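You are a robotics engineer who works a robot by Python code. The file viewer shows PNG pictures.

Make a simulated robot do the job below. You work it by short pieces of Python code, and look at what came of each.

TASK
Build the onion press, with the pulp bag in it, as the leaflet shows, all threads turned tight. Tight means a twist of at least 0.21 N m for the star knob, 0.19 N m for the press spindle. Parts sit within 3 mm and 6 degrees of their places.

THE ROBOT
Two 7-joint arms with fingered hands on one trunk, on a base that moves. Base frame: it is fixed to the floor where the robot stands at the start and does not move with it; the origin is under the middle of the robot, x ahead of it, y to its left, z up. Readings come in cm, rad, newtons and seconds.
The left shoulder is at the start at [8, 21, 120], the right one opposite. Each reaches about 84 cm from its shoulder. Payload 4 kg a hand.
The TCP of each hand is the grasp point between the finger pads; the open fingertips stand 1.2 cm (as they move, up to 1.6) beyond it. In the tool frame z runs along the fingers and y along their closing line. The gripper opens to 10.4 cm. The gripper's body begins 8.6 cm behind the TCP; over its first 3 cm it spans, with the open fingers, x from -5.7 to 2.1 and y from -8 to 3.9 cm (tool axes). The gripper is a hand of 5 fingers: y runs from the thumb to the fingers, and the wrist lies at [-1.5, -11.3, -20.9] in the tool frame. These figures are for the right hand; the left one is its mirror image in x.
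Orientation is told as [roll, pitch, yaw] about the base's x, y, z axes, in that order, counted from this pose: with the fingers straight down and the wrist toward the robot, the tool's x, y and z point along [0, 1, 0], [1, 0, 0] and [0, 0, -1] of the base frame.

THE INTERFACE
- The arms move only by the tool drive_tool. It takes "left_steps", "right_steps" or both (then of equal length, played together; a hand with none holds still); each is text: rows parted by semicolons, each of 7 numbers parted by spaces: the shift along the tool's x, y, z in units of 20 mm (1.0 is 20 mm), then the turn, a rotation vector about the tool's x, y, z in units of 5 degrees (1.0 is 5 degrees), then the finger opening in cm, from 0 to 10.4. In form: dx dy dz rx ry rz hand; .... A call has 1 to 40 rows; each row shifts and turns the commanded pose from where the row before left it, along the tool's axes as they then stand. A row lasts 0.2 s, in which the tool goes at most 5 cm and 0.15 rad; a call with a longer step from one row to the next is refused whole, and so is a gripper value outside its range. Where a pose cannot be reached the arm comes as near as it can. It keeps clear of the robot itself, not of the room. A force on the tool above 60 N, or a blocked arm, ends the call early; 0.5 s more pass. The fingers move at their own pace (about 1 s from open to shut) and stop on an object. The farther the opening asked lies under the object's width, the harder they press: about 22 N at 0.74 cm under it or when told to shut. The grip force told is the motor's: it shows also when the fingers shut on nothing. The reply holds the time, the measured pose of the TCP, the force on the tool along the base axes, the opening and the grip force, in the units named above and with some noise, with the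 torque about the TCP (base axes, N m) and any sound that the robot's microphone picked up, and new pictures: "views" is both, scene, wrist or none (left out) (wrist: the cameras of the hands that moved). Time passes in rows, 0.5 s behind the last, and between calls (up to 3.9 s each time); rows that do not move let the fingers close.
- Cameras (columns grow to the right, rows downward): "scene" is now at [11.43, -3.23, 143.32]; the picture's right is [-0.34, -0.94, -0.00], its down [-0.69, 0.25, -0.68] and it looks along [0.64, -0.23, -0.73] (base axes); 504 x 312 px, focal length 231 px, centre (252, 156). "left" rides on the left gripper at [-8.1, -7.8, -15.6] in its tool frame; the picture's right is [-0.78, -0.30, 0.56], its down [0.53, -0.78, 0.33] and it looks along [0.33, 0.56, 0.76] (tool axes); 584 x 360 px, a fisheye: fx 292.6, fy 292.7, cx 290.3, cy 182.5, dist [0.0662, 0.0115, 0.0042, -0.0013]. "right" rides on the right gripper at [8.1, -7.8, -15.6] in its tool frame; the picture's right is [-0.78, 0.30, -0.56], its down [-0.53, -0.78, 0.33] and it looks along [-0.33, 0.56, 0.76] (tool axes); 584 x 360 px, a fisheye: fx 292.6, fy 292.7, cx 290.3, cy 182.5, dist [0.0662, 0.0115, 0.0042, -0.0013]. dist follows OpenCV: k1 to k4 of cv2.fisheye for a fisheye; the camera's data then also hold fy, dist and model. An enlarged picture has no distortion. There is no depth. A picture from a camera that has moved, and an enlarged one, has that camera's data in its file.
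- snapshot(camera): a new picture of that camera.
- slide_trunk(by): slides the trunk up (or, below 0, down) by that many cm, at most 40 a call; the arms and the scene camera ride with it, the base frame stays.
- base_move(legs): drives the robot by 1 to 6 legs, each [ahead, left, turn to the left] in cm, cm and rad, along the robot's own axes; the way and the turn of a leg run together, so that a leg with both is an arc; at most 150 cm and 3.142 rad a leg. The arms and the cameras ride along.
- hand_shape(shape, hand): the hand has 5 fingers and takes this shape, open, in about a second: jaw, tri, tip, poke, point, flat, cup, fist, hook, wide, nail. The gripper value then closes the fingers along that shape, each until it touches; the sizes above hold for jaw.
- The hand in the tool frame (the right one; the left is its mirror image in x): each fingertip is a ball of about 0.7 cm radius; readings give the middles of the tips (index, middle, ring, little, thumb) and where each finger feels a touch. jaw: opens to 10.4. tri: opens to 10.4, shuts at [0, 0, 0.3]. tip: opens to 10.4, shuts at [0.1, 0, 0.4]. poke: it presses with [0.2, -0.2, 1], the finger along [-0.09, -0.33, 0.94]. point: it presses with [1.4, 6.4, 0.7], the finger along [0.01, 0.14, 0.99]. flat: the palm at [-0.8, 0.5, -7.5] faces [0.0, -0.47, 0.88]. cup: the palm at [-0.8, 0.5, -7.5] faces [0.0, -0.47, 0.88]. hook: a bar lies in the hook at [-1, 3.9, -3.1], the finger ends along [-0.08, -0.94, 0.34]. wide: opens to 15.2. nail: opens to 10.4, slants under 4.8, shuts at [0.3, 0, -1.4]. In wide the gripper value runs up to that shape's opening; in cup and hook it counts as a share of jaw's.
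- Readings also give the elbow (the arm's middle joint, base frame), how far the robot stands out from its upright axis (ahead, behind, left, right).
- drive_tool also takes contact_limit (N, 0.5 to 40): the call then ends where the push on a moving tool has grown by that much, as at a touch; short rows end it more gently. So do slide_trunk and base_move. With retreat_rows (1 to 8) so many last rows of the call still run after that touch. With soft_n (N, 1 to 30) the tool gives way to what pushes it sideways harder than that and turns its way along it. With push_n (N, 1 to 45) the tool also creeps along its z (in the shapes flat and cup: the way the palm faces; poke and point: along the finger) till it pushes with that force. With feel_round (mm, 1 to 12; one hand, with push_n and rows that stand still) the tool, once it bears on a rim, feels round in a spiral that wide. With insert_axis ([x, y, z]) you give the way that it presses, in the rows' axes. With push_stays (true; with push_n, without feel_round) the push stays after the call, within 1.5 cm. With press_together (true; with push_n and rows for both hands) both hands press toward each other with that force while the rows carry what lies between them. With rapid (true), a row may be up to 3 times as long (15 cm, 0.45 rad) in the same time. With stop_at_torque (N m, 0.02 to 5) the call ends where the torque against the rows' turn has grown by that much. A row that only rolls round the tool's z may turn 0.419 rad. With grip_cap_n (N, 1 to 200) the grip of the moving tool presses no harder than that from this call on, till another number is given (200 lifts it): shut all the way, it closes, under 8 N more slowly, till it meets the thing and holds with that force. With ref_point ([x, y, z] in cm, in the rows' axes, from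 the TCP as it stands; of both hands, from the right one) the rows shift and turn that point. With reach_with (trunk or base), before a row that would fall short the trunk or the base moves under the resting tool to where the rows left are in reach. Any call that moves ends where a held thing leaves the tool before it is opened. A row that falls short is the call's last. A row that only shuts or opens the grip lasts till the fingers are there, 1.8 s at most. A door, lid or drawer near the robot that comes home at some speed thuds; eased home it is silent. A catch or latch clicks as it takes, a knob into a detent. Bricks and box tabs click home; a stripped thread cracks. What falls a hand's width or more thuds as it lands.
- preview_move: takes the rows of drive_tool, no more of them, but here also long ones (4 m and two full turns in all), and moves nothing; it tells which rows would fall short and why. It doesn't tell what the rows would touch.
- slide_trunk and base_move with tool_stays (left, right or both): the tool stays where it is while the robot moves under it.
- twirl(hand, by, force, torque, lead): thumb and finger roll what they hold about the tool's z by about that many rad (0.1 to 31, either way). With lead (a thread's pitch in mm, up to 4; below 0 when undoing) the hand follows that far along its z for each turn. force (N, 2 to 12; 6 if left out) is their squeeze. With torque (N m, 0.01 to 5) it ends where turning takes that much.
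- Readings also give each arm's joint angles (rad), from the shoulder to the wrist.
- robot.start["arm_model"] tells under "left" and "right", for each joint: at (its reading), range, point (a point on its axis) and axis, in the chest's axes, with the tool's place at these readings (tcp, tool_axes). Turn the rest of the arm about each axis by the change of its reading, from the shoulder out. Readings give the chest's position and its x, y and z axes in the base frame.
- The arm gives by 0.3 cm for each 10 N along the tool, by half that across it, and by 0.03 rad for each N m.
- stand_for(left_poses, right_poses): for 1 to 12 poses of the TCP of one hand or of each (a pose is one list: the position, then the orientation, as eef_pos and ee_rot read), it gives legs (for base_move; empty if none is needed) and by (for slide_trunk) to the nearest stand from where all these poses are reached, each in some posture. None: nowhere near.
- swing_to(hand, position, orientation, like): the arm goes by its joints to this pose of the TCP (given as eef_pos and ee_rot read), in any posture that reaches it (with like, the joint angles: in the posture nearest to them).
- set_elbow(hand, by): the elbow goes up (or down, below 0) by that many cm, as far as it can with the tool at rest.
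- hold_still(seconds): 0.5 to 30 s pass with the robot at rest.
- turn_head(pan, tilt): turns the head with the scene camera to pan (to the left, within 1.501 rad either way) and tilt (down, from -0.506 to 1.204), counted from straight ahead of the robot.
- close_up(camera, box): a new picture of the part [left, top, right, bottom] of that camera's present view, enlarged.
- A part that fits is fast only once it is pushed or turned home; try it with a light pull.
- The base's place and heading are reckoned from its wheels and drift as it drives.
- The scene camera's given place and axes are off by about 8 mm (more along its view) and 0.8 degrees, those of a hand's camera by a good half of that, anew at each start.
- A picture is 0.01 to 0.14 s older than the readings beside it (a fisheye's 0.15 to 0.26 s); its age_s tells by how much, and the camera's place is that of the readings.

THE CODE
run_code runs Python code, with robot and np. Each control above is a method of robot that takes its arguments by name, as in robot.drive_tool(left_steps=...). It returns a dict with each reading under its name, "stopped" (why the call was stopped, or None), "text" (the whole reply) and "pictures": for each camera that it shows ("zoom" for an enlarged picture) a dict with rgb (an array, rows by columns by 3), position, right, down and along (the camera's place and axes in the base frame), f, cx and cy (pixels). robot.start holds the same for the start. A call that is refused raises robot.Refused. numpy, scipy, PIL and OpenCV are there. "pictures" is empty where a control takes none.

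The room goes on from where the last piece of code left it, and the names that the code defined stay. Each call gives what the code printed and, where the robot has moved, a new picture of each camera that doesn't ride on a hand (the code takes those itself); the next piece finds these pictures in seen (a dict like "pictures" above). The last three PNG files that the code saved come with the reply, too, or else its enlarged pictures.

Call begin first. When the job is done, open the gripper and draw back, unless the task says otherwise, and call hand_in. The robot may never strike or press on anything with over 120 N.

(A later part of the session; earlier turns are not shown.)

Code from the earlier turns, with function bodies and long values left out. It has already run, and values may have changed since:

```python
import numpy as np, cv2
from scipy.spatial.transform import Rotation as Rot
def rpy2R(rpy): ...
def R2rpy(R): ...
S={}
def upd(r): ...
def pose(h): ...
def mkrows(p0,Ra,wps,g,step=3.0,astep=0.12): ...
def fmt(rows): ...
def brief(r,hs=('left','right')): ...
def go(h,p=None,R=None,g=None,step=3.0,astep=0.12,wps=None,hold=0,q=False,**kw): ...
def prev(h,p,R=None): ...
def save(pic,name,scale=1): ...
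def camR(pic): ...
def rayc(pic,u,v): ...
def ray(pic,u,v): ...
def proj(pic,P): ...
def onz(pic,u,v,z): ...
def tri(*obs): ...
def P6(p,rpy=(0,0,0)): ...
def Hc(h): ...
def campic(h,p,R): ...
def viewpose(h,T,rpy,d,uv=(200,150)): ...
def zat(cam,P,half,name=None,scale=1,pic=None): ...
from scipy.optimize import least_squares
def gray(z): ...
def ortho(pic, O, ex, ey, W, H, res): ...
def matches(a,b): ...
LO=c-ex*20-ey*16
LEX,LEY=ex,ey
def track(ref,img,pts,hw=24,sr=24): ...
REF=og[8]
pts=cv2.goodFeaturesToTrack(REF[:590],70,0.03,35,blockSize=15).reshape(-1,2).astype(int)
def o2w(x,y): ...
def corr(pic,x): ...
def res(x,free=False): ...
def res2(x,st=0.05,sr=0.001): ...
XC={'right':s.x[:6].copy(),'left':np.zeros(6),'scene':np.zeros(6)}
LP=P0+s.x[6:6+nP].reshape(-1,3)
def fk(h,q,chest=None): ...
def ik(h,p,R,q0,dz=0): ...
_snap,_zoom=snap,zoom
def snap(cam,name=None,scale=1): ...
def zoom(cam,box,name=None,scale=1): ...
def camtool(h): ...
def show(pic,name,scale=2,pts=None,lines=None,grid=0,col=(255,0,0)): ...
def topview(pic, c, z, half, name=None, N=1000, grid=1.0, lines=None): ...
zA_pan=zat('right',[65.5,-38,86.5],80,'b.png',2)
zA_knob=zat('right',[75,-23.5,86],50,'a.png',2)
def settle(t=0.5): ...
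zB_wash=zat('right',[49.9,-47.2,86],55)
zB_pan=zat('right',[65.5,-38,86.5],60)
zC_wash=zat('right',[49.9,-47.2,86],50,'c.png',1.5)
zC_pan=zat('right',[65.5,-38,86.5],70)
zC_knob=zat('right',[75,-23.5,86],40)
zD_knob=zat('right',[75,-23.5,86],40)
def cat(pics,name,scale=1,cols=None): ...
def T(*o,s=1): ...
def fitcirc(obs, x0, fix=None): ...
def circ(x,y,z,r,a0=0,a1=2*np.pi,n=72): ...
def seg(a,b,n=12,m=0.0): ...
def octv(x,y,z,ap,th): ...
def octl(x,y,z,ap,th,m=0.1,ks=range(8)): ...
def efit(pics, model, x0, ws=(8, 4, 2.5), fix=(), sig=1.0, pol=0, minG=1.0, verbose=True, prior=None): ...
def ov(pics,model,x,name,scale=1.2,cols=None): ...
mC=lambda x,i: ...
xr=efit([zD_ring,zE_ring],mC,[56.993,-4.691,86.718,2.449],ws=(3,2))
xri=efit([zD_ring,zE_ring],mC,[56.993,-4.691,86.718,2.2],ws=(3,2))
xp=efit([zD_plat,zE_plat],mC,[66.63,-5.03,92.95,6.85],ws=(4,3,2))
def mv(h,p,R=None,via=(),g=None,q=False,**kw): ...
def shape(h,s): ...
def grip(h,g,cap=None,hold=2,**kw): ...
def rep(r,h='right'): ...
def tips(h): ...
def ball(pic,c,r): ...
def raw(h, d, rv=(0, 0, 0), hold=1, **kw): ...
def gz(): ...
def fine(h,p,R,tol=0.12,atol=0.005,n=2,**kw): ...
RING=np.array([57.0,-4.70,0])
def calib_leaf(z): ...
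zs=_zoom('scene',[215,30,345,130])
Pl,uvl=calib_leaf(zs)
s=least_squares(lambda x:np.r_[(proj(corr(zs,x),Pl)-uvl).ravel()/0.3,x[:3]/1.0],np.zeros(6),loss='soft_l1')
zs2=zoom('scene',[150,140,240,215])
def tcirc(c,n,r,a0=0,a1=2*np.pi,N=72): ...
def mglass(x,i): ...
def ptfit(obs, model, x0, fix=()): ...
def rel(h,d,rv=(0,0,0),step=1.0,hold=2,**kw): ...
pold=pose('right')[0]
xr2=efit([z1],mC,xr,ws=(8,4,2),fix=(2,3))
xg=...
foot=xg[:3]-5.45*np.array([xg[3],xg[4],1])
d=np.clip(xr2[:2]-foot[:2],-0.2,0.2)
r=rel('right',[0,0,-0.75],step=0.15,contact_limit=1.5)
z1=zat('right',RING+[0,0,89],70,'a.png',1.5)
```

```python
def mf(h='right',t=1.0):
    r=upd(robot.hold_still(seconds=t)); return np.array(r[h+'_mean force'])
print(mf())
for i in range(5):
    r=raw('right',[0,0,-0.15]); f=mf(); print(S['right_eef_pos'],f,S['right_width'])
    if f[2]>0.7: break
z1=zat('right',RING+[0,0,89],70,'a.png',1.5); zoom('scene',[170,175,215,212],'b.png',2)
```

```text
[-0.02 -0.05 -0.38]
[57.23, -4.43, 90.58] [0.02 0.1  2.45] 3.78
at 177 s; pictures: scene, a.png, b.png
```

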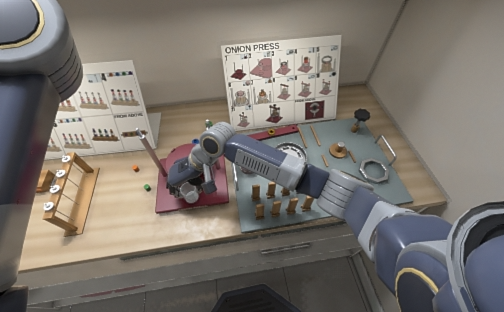

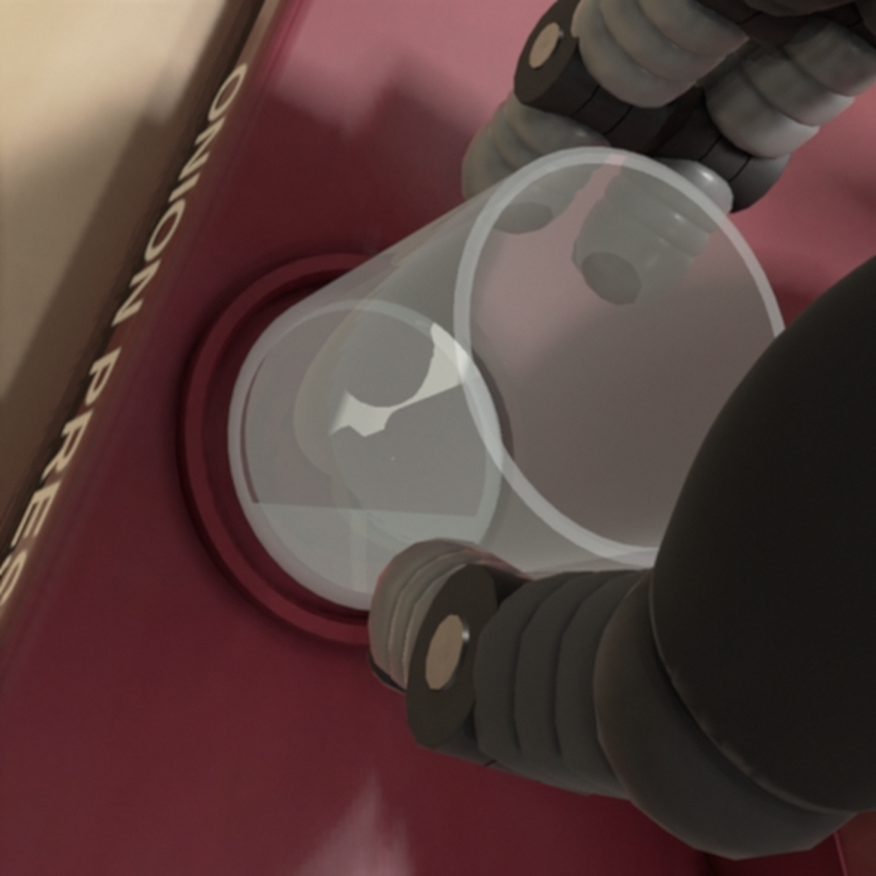

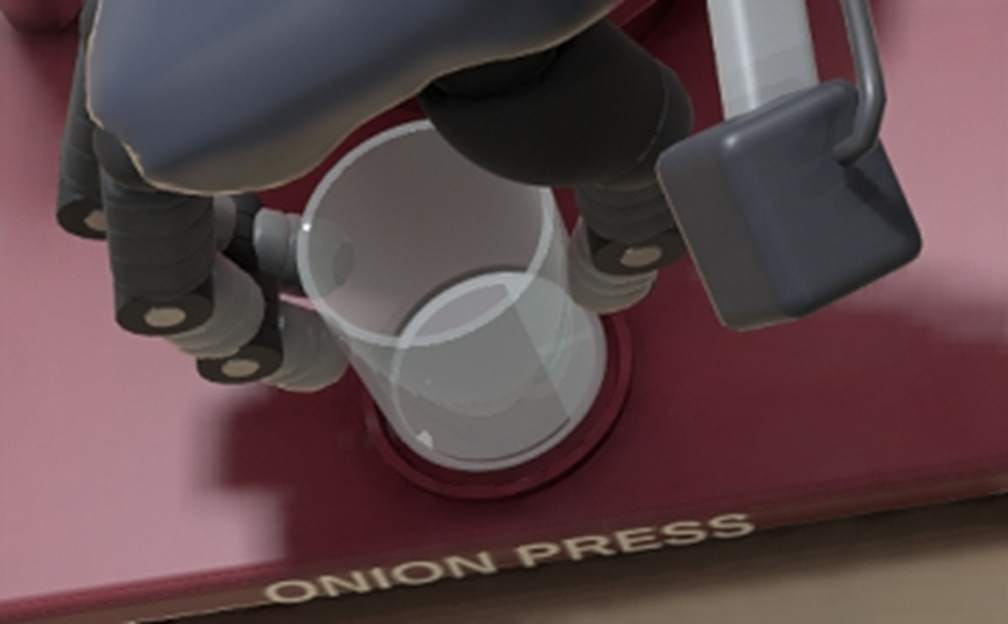

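```python
mg2=lambda x,i:[tcirc(x[:3],[x[3],x[4],1],2.17),tcirc(x[:3]-5.45*np.array([x[3],x[4],1]),[x[3],x[4],1],2.04,np.pi*0.7,np.pi*1.6)]
xg=ptfit([(z1,0,[(453,315),(590,146),(735,225),(785,330),(500,470),(640,562)],1.5),(z1,1,[(227,430),(260,535),(365,608),(250,340)],1.5)],mglass,xg)
xg=efit([z1],mg2,xg,ws=(2,1.5)); foot=xg[:3]-5.45*np.array([xg[3],xg[4],1])
xr2=ptfit([(z1,0,[(203,440),(240,560),(340,620),(240,315),(320,272)],1.5)],lambda x,i:[circ(*x)],xri,fix=(2,3))
print(foot,xr2)
show(z1,'a.png',1.5,lines=mglass(xg,0)+[circ(*xr2)],col=(0,255,0))
```

```text
ptfit [57.143 -4.573 92.412 -0.002 -0.006] maxpx 2.03
fit [57.122 -4.613 92.46  -0.009 -0.004] n 121 med px 0.18 inl 0.98
ptfit [57.104 -4.521 86.715  2.248] maxpx 2.43
[57.171 -4.589 87.01 ] [57.104 -4.521 86.715  2.248]
at 177 s; pictures: a.png
```

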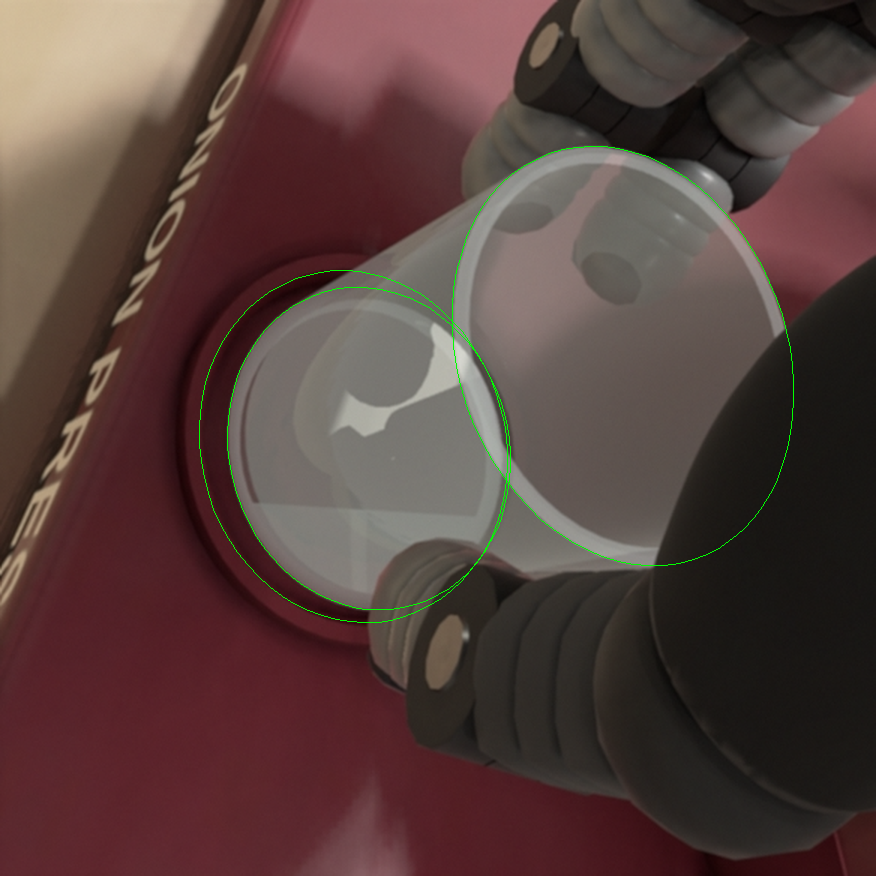

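```python
cat([zA_knob,zC_knob,zD_knob,zB_wash],'a.png',1.2,2)
def planez(pa,pb,c,half,zs):
    out=[]
    for z in zs:
        O=[c[0]+half,c[1]+half,z]
        a,b=[cv2.cvtColor(ortho(p,O,[0,-1,0],[-1,0,0],200,200,half/100),cv2.COLOR_RGB2GRAY).astype(np.float32) for p in(pa,pb)]
        a=cv2.GaussianBlur(a,(0,0),3)-cv2.GaussianBlur(a,(0,0),15); b=cv2.GaussianBlur(b,(0,0),3)-cv2.GaussianBlur(b,(0,0),15)
        out.append(np.corrcoef(a.ravel(),b.ravel())[0,1])
    return np.round(out,2)
zs_=np.arange(85.2,86.6,0.1); print(zs_); print(planez(zB_wash,zC_wash,[51,-42.5],2.2,zs_)); print(planez(zA_pan,zC_pan,[71.5,-30],2,zs_))
```

```text
[85.2 85.3 85.4 85.5 85.6 85.7 85.8 85.9 86.  86.1 86.2 86.3 86.4 86.5]
[0.17 0.2  0.23 0.26 0.29 0.31 0.33 0.35 0.36 0.37 0.38 0.39 0.41 0.43]
[0.22 0.24 0.28 0.31 0.34 0.38 0.4  0.42 0.43 0.43 0.44 0.43 0.41 0.41]
at 177 s; pictures: a.png
```

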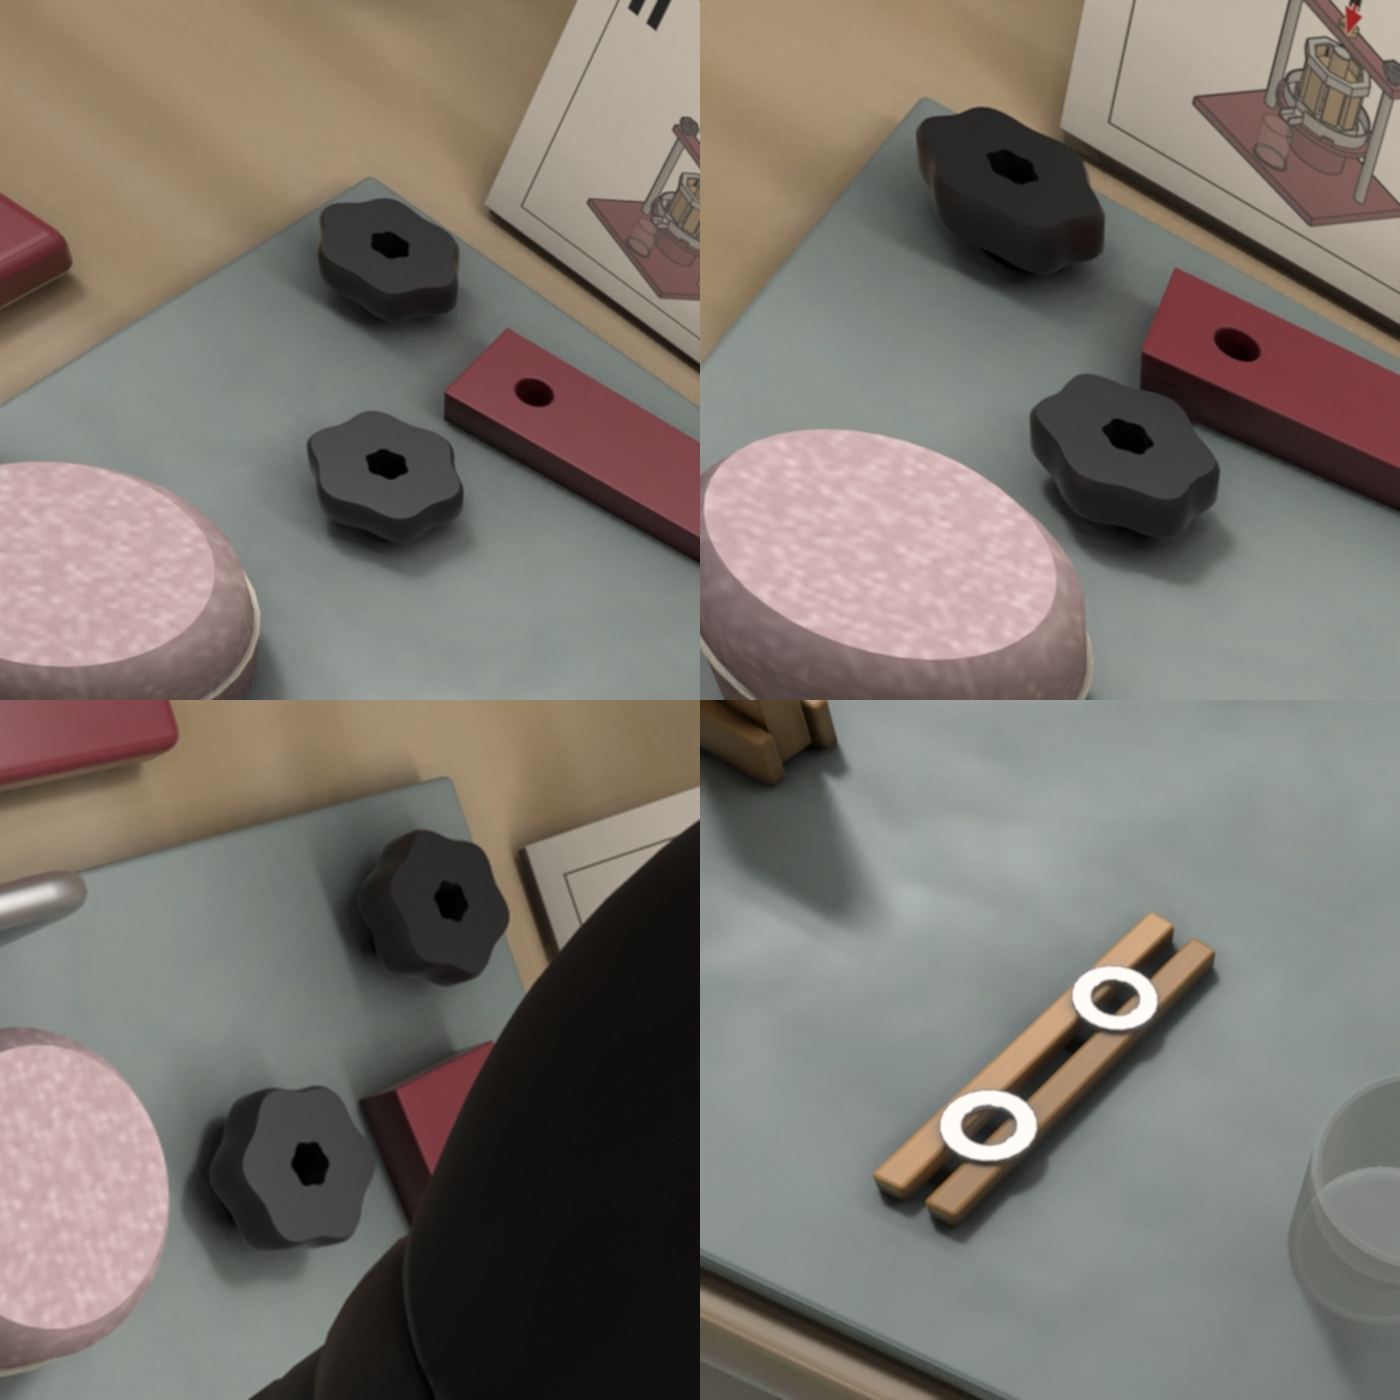

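```python
print('tray corner',T((zA_knob,370,175),(zC_knob,924-700,95),(zD_knob,451,776-700),s=1.2))
print('bar corner top',T((zA_knob,446,392),(zC_knob,1143-700,351),(zD_knob,394,1088-700),s=1.2))
print('bar corner bot',T((zA_knob,445,418),(zC_knob,1141-700,392),(zD_knob,363,1098-700),s=1.2))
print('bar corner top2',T((zA_knob,508,329),(zC_knob,1175-700,268),(zD_knob,491,1041-700),s=1.2))
print('k1',T((zA_knob,390,245),(zC_knob,1011-700,166),(zD_knob,451,901-700),s=1.2))
print('k2',T((zA_knob,387,464),(zC_knob,1127-700,437),(zD_knob,310,1163-700),s=1.2))
print('w1',T((zB_wash,415/1.2,298/1.2),(zC_wash,481/1.5,315/1.5)))
print('w2',T((zB_wash,289/1.2,426/1.2),(zC_wash,444/1.5,575/1.5)))
r=raw('right',[0,0,0.2]); print(S['right_eef_pos'],mf())
r=raw('right',[-0.22,0,0]); print(S['right_eef_pos'],mf())
for i in range(5):
    r=raw('right',[0,0,-0.15]); f=mf(); print(S['right_eef_pos'],f,S['right_width'])
    if f[2]>0.7: break
z1=zat('right',RING+[0,0,89],70,'a.png',1.5); zoom('scene',[170,175,215,212],'b.png',2)
```

```text
tray corner [ 80.46  -18.66   85.952   0.15 ]
bar corner top [ 74.888 -24.683  87.25    0.144]
bar corner bot [ 74.844 -24.704  86.124   0.147]
bar corner top2 [ 77.731 -24.488  87.332   0.164]
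k1 [ 77.412 -21.402  88.004   0.166]
k2 [ 71.669 -25.372  87.968   0.149]
w1 [ 51.065 -46.851  87.019   0.053]
w2 [ 47.312 -46.843  87.022   0.047]
[57.13, -4.48, 90.56] [-0.35 -0.04  0.21]
[56.93, -4.44, 90.6] [0.1  0.18 0.15]
[57.0, -4.6, 90.5] [ 0.17 -0.01  2.07] 3.7
at 182 s; pictures: scene, a.png, b.png
```

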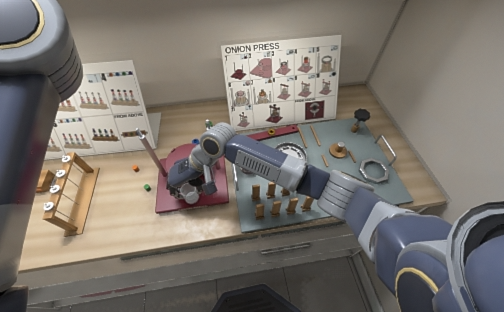

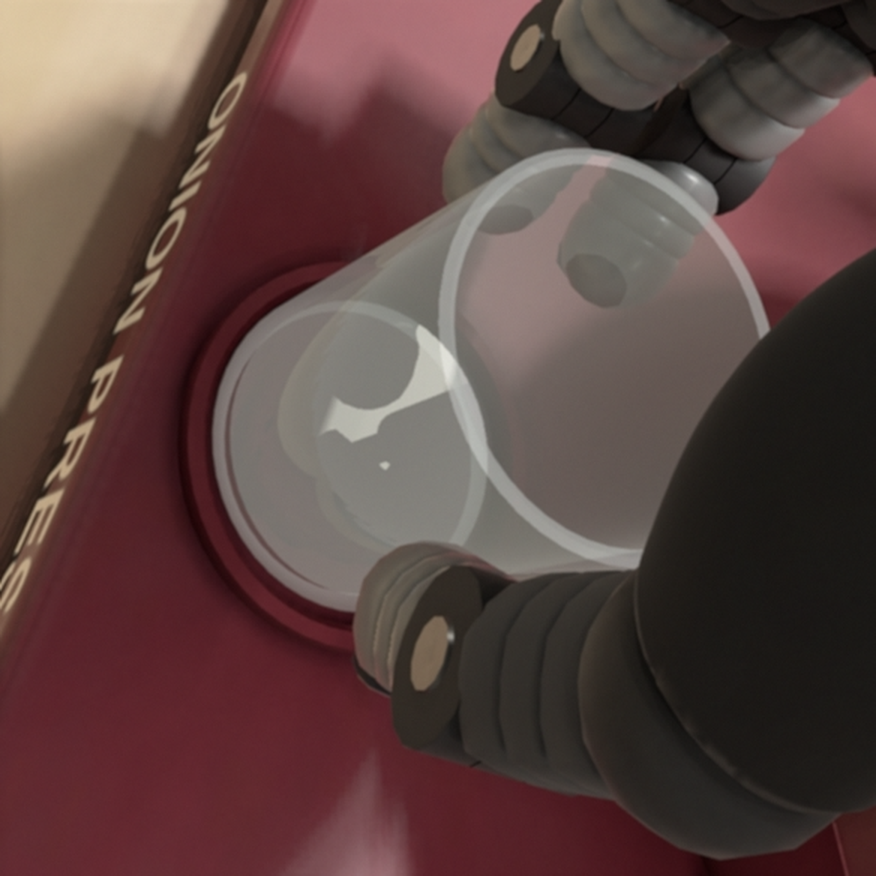

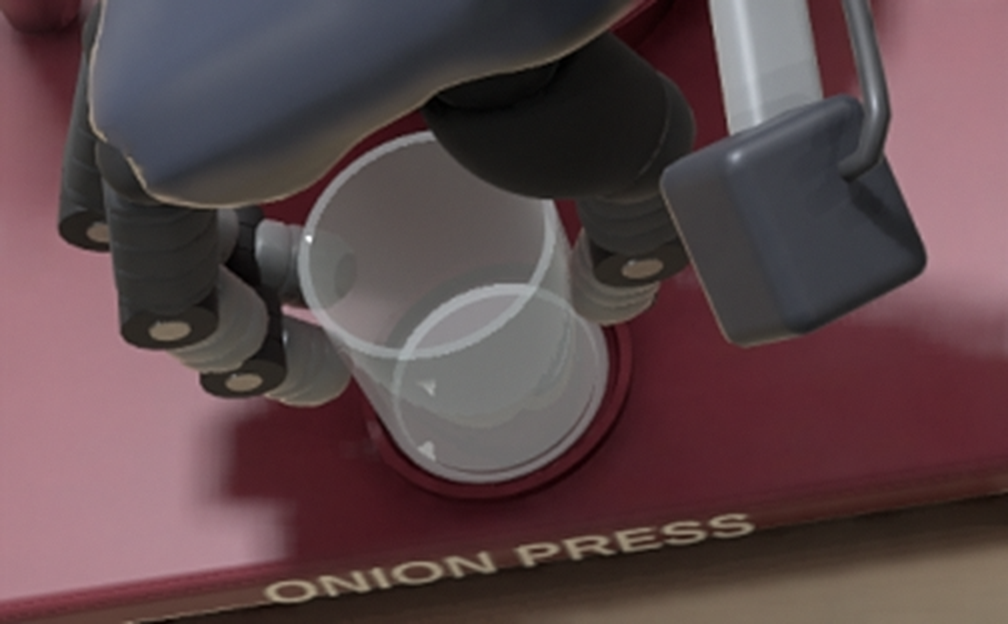

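```python
r=raw('right',[0,0,0.06])
r=grip('right',4.6); r=grip('right',5.6)
r=rel('right',[-0.3,0,6],step=1); r=rel('right',[-3,0,6],step=2)
settle()
z1=zat('right',RING+[0,0,89],55,'a.png',1.5); zoom('scene',[170,175,215,212],'b.png',2)
```

```text
right_eef_pos: [56.99, -4.62, 90.54] | right_ee_rot: [-0.007, 0.005, 1.492] | right_contact_force: [0.5, 0.1, 0.1] | right_mean force: [-0.27, 0.22, 0.27] | right_torque: [0.0, -0.03, -0.02] | right_width: 4.32 | right_grip_force: 0.0 | right_fingertips: [[0.94, 2.95, 0.4], [-0.97, 2.85, 0.49], [-2.54, -0.55, -6.03], [-3.71, -0.8, -6.59], [-0.05, -3.06, 0.32]]
right_eef_pos: [56.99, -4.62, 90.54] | right_ee_rot: [-0.007, 0.005, 1.492] | right_contact_force: [0.1, -0.7, 0.7] | right_mean force: [-0.1, -0.09, 0.27] | right_torque: [0.01, -0.04, 0.0] | right_width: 5.64 | right_grip_force: 0.0 | right_fingertips: [[0.89, 3.5, 0.4], [-0.92, 3.44, 0.43], [-2.52, -0.67, -5.53], [-3.57, -0.78, -6.24], [-0.1, -3.63, 0.18]]
at 189 s; pictures: scene, a.png, b.png
```

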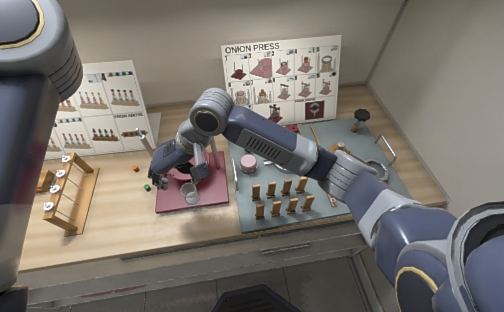

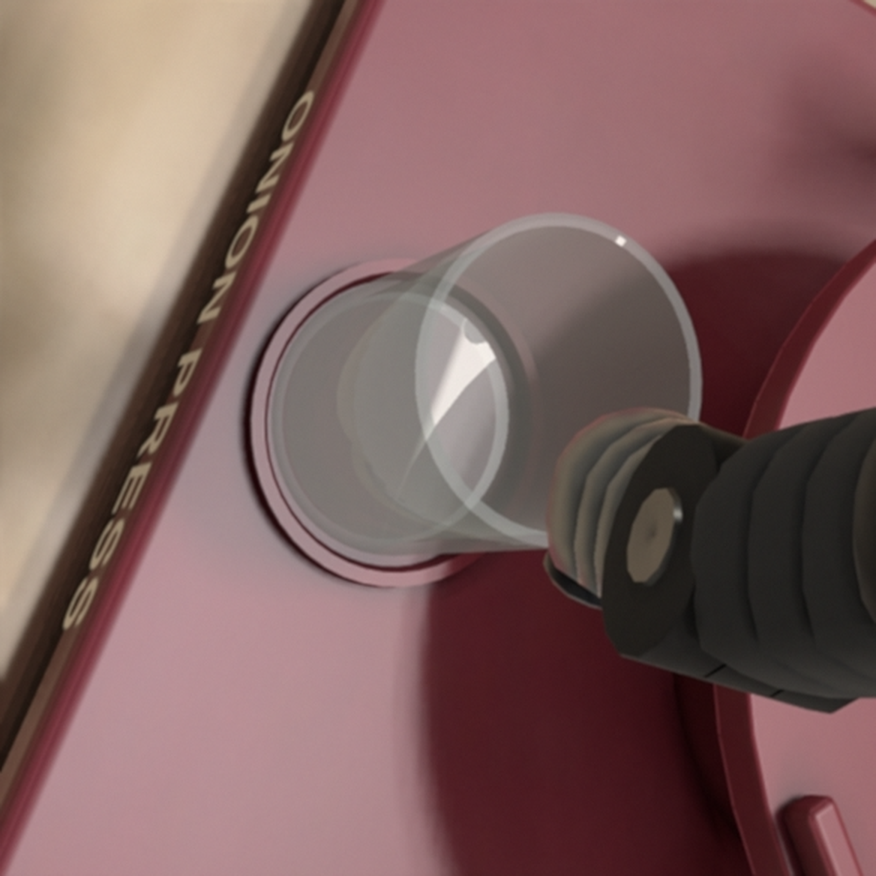

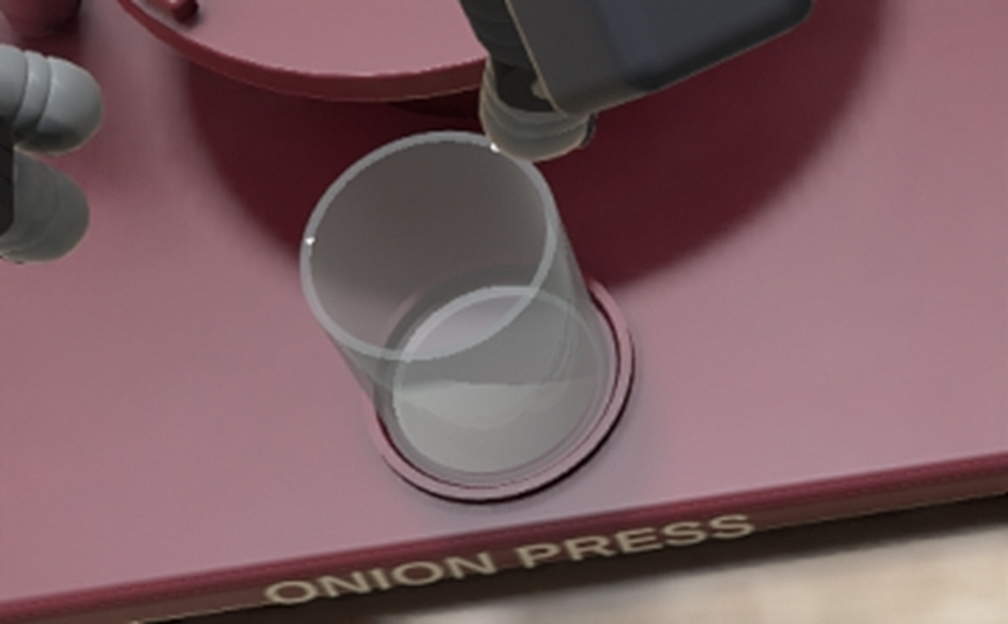

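```python
cat([zC_pan,zB_pan],'a.png',1.5)
for nm,uv in dict(inner=[(497,541),(574,435),(710,413),(824,473),(860,586),(796,690),(657,727),(531,668)],outer=[(413,535),(529,385),(719,356),(871,443),(920,592),(836,739),(651,794),(462,711)]).items():
    P=np.array([onz(zA_pan,u/2,v/2,87.2) for u,v in uv]); c=P.mean(0); print(nm,c,np.linalg.norm(P-c,axis=1),np.degrees(np.arctan2(*(P-c)[:,[1,0]].T)))
```

```text
inner [ 65.345 -38.303  87.2  ] [3.384 3.437 3.406 3.451 3.45  3.421 3.408 3.434] [ 113.835   68.801   23.891  -20.906  -66.39  -111.225 -157.37   159.278]
outer [ 65.326 -38.293  87.2  ] [4.74  4.758 4.772 4.74  4.746 4.742 4.714 4.763] [ 114.694   68.805   23.657  -21.2    -65.805 -111.454 -155.866  158.74 ]
at 189 s; pictures: a.png
```

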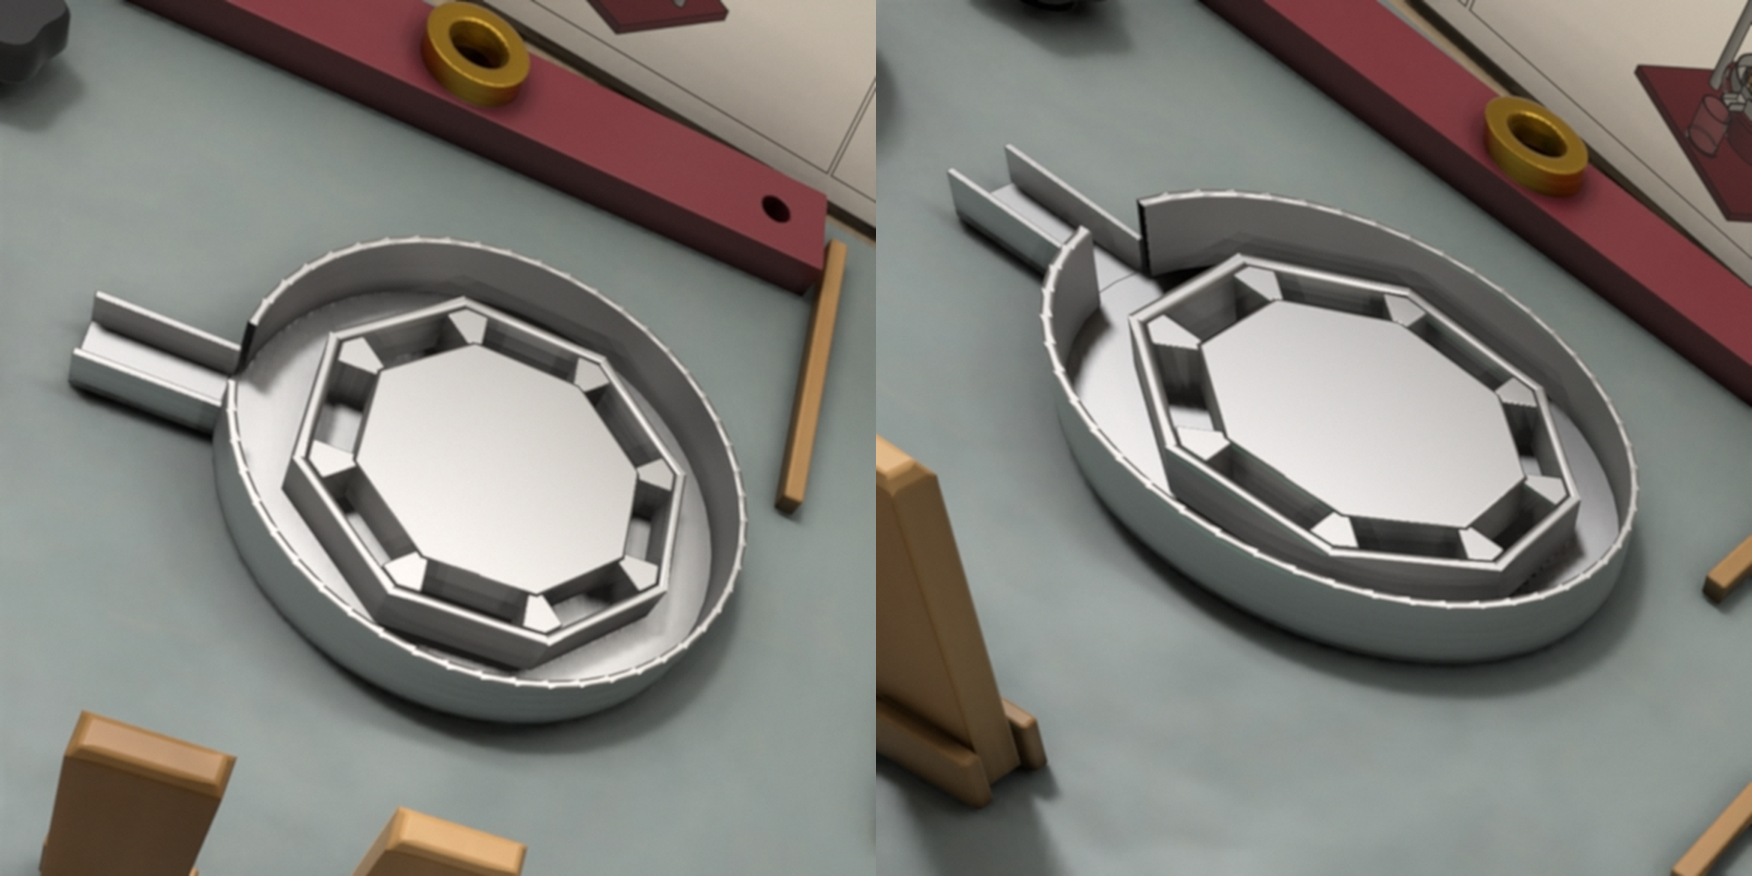

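```python
def T3(a,c,b): return T((zA_pan,a[0]/2,a[1]/2),(zC_pan,c[0]/1.5,c[1]/1.5),(zB_pan,(b[0]-876)/1.5,b[1]/1.5))
print('inner v',T3((497,541),(356,460),(1200,345)) , T3((574,435),(382,372),(1275,299)),T3((860,586),(637,481),(1522,476)))
print('spout',T3((207,377),(76,350),(951,171)),T3((268,312),(99,294),(1008,147)))
print('rim end',T3((425,370),(252,320),(1141,201)))
PANP=[zA_pan,zC_pan,zB_pan]
xo=efit(PANP,lambda x,i:octl(*x),[65.3,-38.3,87.3,3.15,0.025],ws=(8,4,2,1.5))
xo2=efit(PANP,lambda x,i:octl(*x),[65.3,-38.3,87.3,4.36,0.025],ws=(4,2,1.5))
xc=efit(PANP,lambda x,i:[circ(*x,a0=1.8,a1=7.6)],[65.3,-38.3,87.9,6.0],ws=(8,4,2))
ov(PANP[:2],lambda x,i:octl(*xo,m=0)+octl(*xo2,m=0)+[circ(*xc)],0,'a.png',1.5)
topview(zA_pan,xo[:2],xo[2],5.5,'b.png',N=1100)
```

```text
inner v [ 63.764 -35.095  87.724   0.179] [ 66.314 -35.023  87.751   0.154] [ 66.377 -41.25   87.769   0.219]
spout [ 64.135 -29.449  87.183   0.16 ] [ 65.746 -29.405  87.149   0.164]
rim end [ 65.879 -32.282  88.206   0.159]
fit [ 65.32  -38.129  87.525   3.141   0.023] n 147 med px 0.29 inl 0.93
fit [ 65.158 -38.181  87.536   4.264   0.029] n 165 med px 0.37 inl 0.96
fit [ 65.152 -38.107  88.076   5.895] n 175 med px 0.63 inl 0.85
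at 189 s; pictures: a.png, b.png
```

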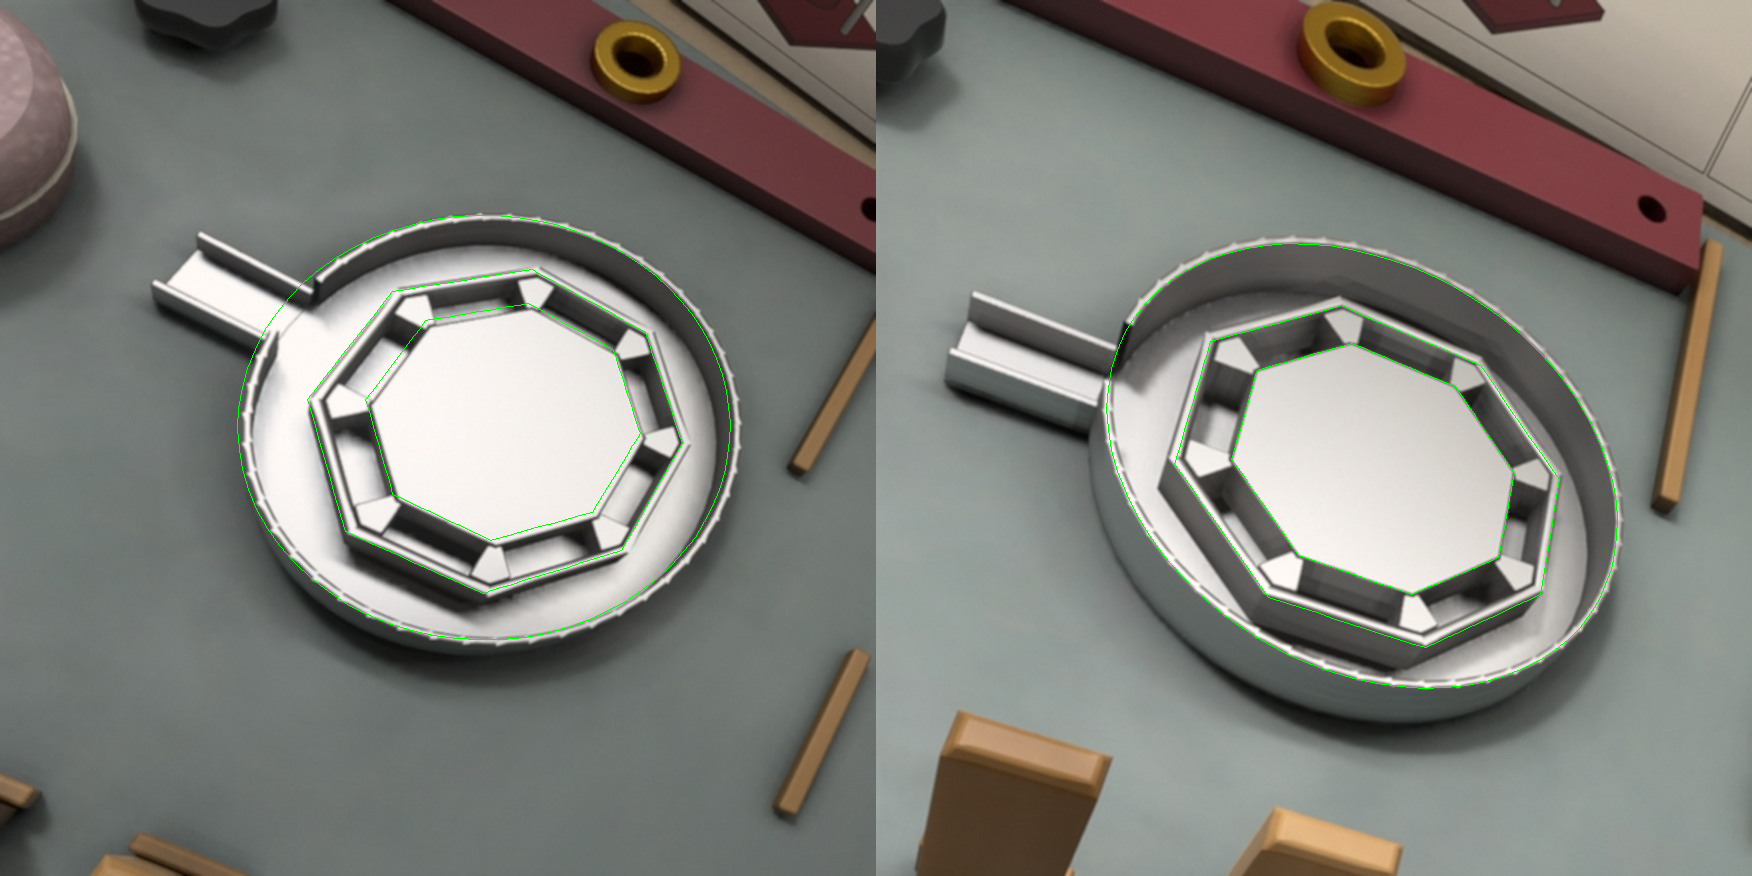

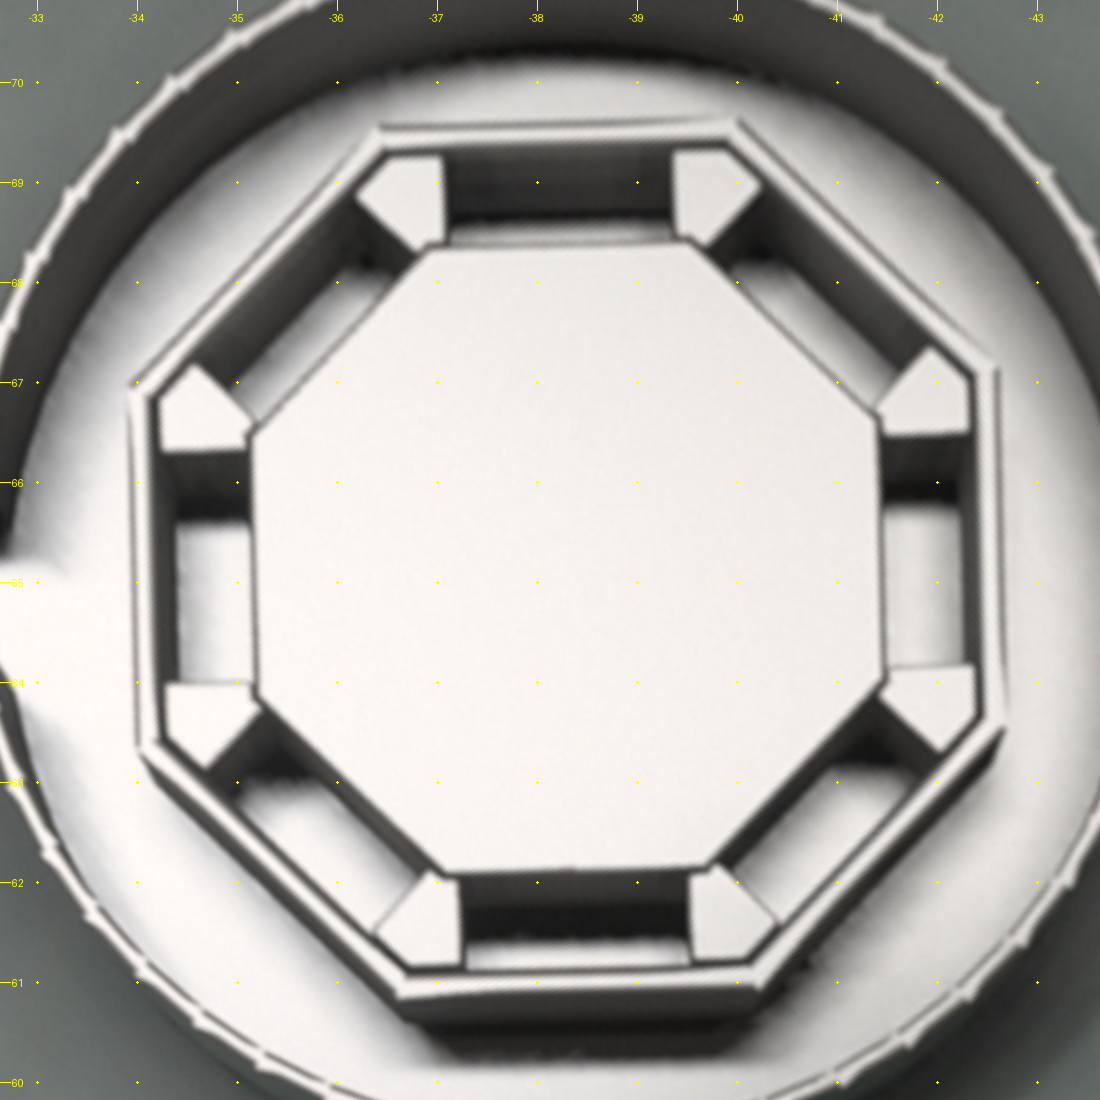

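```python
print(onz(zA_pan,532,312,86.5),onz(zA_pan,575,435,86.5))
mv('right',[61,-40,106],-0.3,via=[([54,-20,106],1.2),([56,-32,106],0.5)])
r=upd(robot.hand_shape(shape='wide',hand='right'))
for g in (13.5,12.0,11.0,14):
    r=go('right',g=g,q=True,hold=2); print(g,r['right_width'],r['right_fingertips'])
prev('right',[65.2,-38.2,87.2],rpy2R([0,0,-1.075]))
```

```text
[ 68.576 -45.917  86.5  ] [ 64.415 -50.382  86.5  ]
right at [61.09, -39.88, 105.89] [-0.001, 0.006, -0.305] err [ 0.09  0.12 -0.11] elbow [31.63, -50.98, 106.46] q [0.808, 0.721, -0.935, 1.96, 0.291, -1.792, 0.63] w 5.64 gf 0.0
13.5 13.46 [[0.59, 7.37, -0.73], [-1.09, 7.5, -0.53], [-2.72, 7.48, -0.98], [-4.42, 7.2, -3.15], [0.05, -7.51, -0.76]]
12.0 12.19 [[0.63, 6.57, -0.27], [-1.06, 6.67, -0.07], [-2.71, 6.66, -0.47], [-4.36, 6.56, -2.49], [-0.08, -6.68, -0.29]]
11.0 11.29 [[0.62, 6.08, 0.13], [-1.08, 6.2, 0.16], [-2.66, 6.24, -0.03], [-4.21, 6.05, -2.04], [0.01, -6.17, 0.02]]
14 13.98 [[0.61, 7.59, -0.94], [-1.12, 7.71, -0.79], [-2.66, 7.69, -1.24], [-4.35, 7.36, -3.19], [-0.01, -7.79, -0.88]]
every row is in reach
right fingertips at the last pose, as now bent (base frame): [[69.4, -44.7, 88.2], [67.9, -45.6, 88.1], [66.5, -46.4, 88.5], [64.8, -46.9, 90.5], [61.5, -31.5, 88.2]]
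at 202 s; pictures: scene
```

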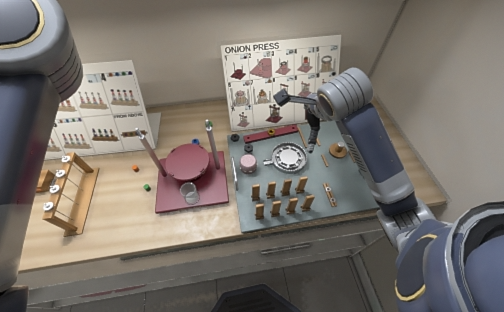

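```python
PAN=np.array([65.2,-38.2,0]); yp=-1.075; Rp=rpy2R([0,0,yp])
mv('right',PAN+0.4*Rp[:,0]+[0,0,94],yp,via=[([65.5,-38,102],yp)],g=14)
settle()
z1=zat('right',PAN+[0,0,87.5],100,'a.png',2)
mO=lambda x,i:octl(*x)
x1=efit([z1],mO,[65.2,-38.2,87.55,3.12,0.024],ws=(8,4,2),fix=(2,))
show(z1,'a.png',2,lines=octl(*x1,m=0)+[circ(x1[0],x1[1],88.1,5.95)],col=(0,255,0))
```

```text
right at [65.52, -38.07, 93.92] [-0.002, 0.001, -1.071] err [-0.032 -0.06  -0.08 ] elbow [34.26, -43.18, 104.4] q [0.38, 0.609, -0.834, 1.463, -0.209, -1.805, 1.389] w 13.98 gf 0.1
fit [ 65.328 -38.148  87.55    3.126   0.028] n 80 med px 0.25 inl 1.00
at 205 s; pictures: scene, a.png
```

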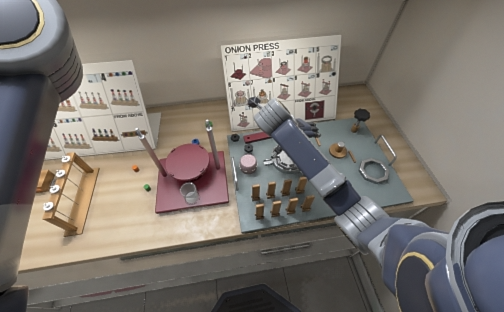

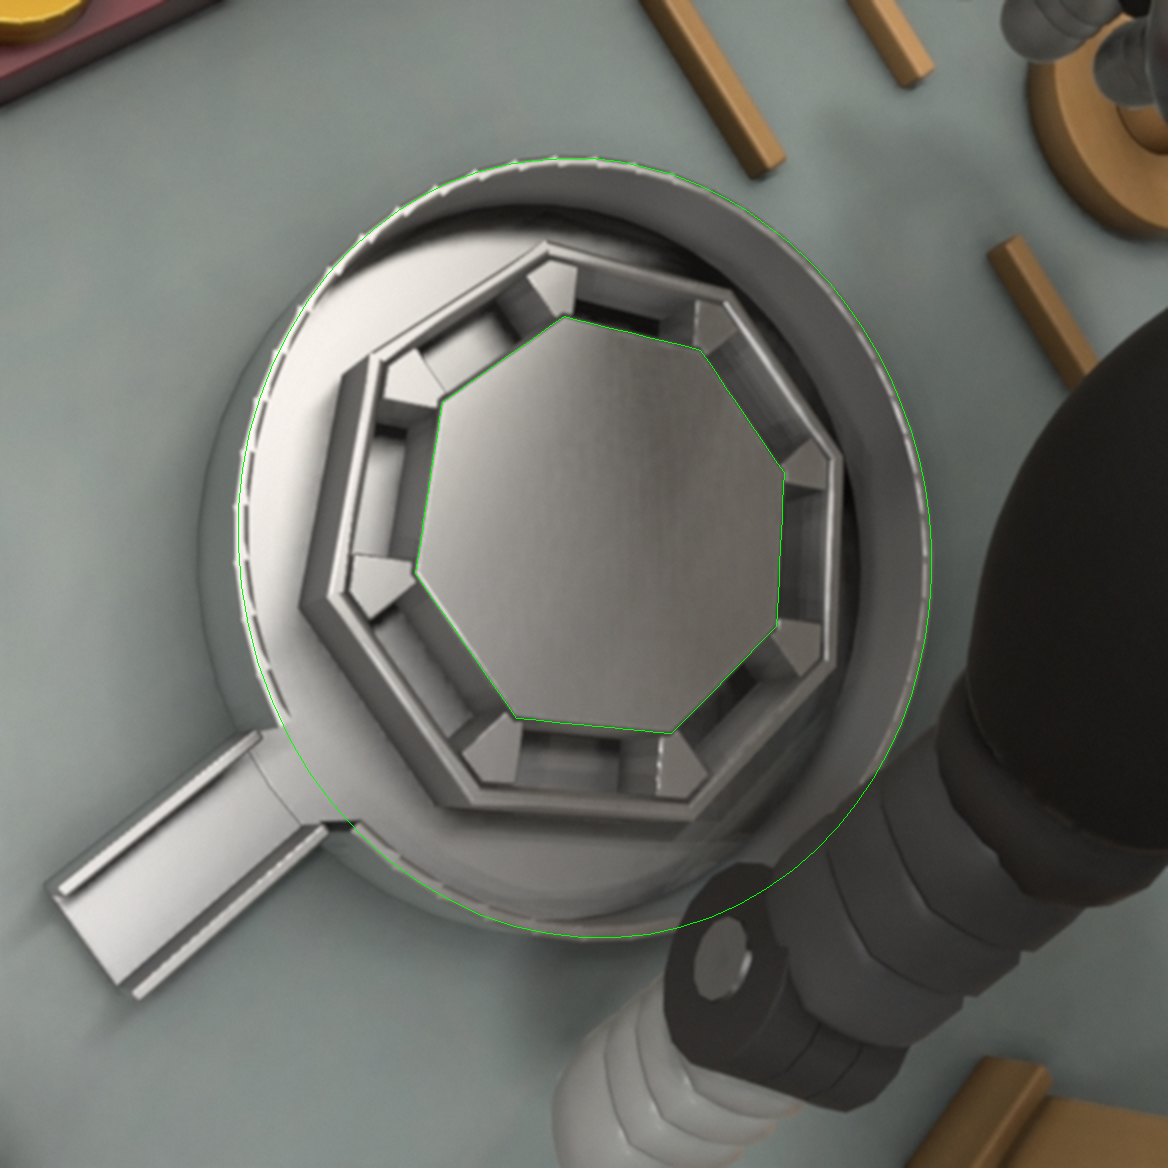

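```python
PAN=np.array([65.3,-38.16,0]); tgt=PAN+0.4*Rp[:,0]+[0,0,87.1]
r=go('right',tgt+[0,0,2],Rp,step=1.2,contact_limit=4); fine('right',tgt+[0,0,2],Rp)
r=go('right',tgt,Rp,step=0.6,contact_limit=4); print(fine('right',tgt,Rp),S['right_elbow'])
r=grip('right',12.6,cap=4); r=grip('right',12.2,cap=4); r=grip('right',11.8,cap=4)
snap('right','a.png',2)
```

```text
t=207.5 stop=None
 right p=[65.7, -38.12, 89.23] rpy=[-0.002, 0.001, -1.071] F=[1.0, 0.3, -0.2] T=[-0.01, 0.0, -0.05] w=13.98 gf=0.0
t=209.7 stop=None
 right p=[65.66, -38.19, 87.07] rpy=[-0.001, 0.001, -1.07] F=[-0.3, 1.3, -1.2] T=[0.03, 0.0, 0.01] w=13.98 gf=0.1
[ 0.028 -0.09   0.07 ] [32.12, -42.39, 103.29]
right_eef_pos: [65.66, -38.05, 87.18] | right_ee_rot: [-0.001, 0.001, -1.07] | right_contact_force: [-0.8, 0.5, -0.4] | right_mean force: [-0.31, 0.37, 0.41] | right_torque: [0.0, 0.01, 0.01] | right_width: 12.6 | right_grip_force: 0.0 | right_fingertips: [[0.57, 6.84, -0.41], [-1.11, 6.97, -0.3], [-2.65, 7.0, -0.63], [-4.27, 6.66, -2.64], [0.05, -7.09, -0.52]] | right_touch: [-, -, -, -, [0.06, -6.13, -1.36]]
right_eef_pos: [65.66, -38.03, 87.22] | right_ee_rot: [-0.001, 0.0, -1.07] | right_contact_force: [-0.9, -0.1, 1.0] | right_mean force: [-0.58, 1.1, 0.38] | right_torque: [0.03, -0.02, 0.04] | right_width: 12.09 | right_grip_force: 1.4 | right_fingertips: [[0.61, 6.66, -0.34], [-1.11, 6.74, -0.11], [-2.81, 6.3, -0.11], [-4.32, 5.81, -1.99], [-0.01, -6.66, -0.23]] | right_touch: [[0.59, 6.03, -1.31], -, -, -, [0.0, -5.87, -1.23]]
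right_eef_pos: [65.64, -38.07, 87.11] | right_ee_rot: [0.0, 0.0, -1.07] | right_contact_force: [-0.7, 0.8, 1.7] | right_mean force: [-0.74, 0.86, 1.31] | right_torque: [-0.01, 0.01, 0.0] | right_width: 11.91 | right_grip_force: 4.2 | right_fingertips: [[0.67, 6.75, -0.14], [-1.08, 6.69, 0.05], [-2.77, 6.15, -0.12], [-4.32, 5.81, -1.99], [-0.01, -6.66, -0.23]] | right_touch: [[0.62, 5.99, -1.16], [-1.05, 6.09, 0.07], [-2.5, 5.73, -0.32], -, [0.11, -5.91, -1.11]]
at 215 s; pictures: scene, a.png
```

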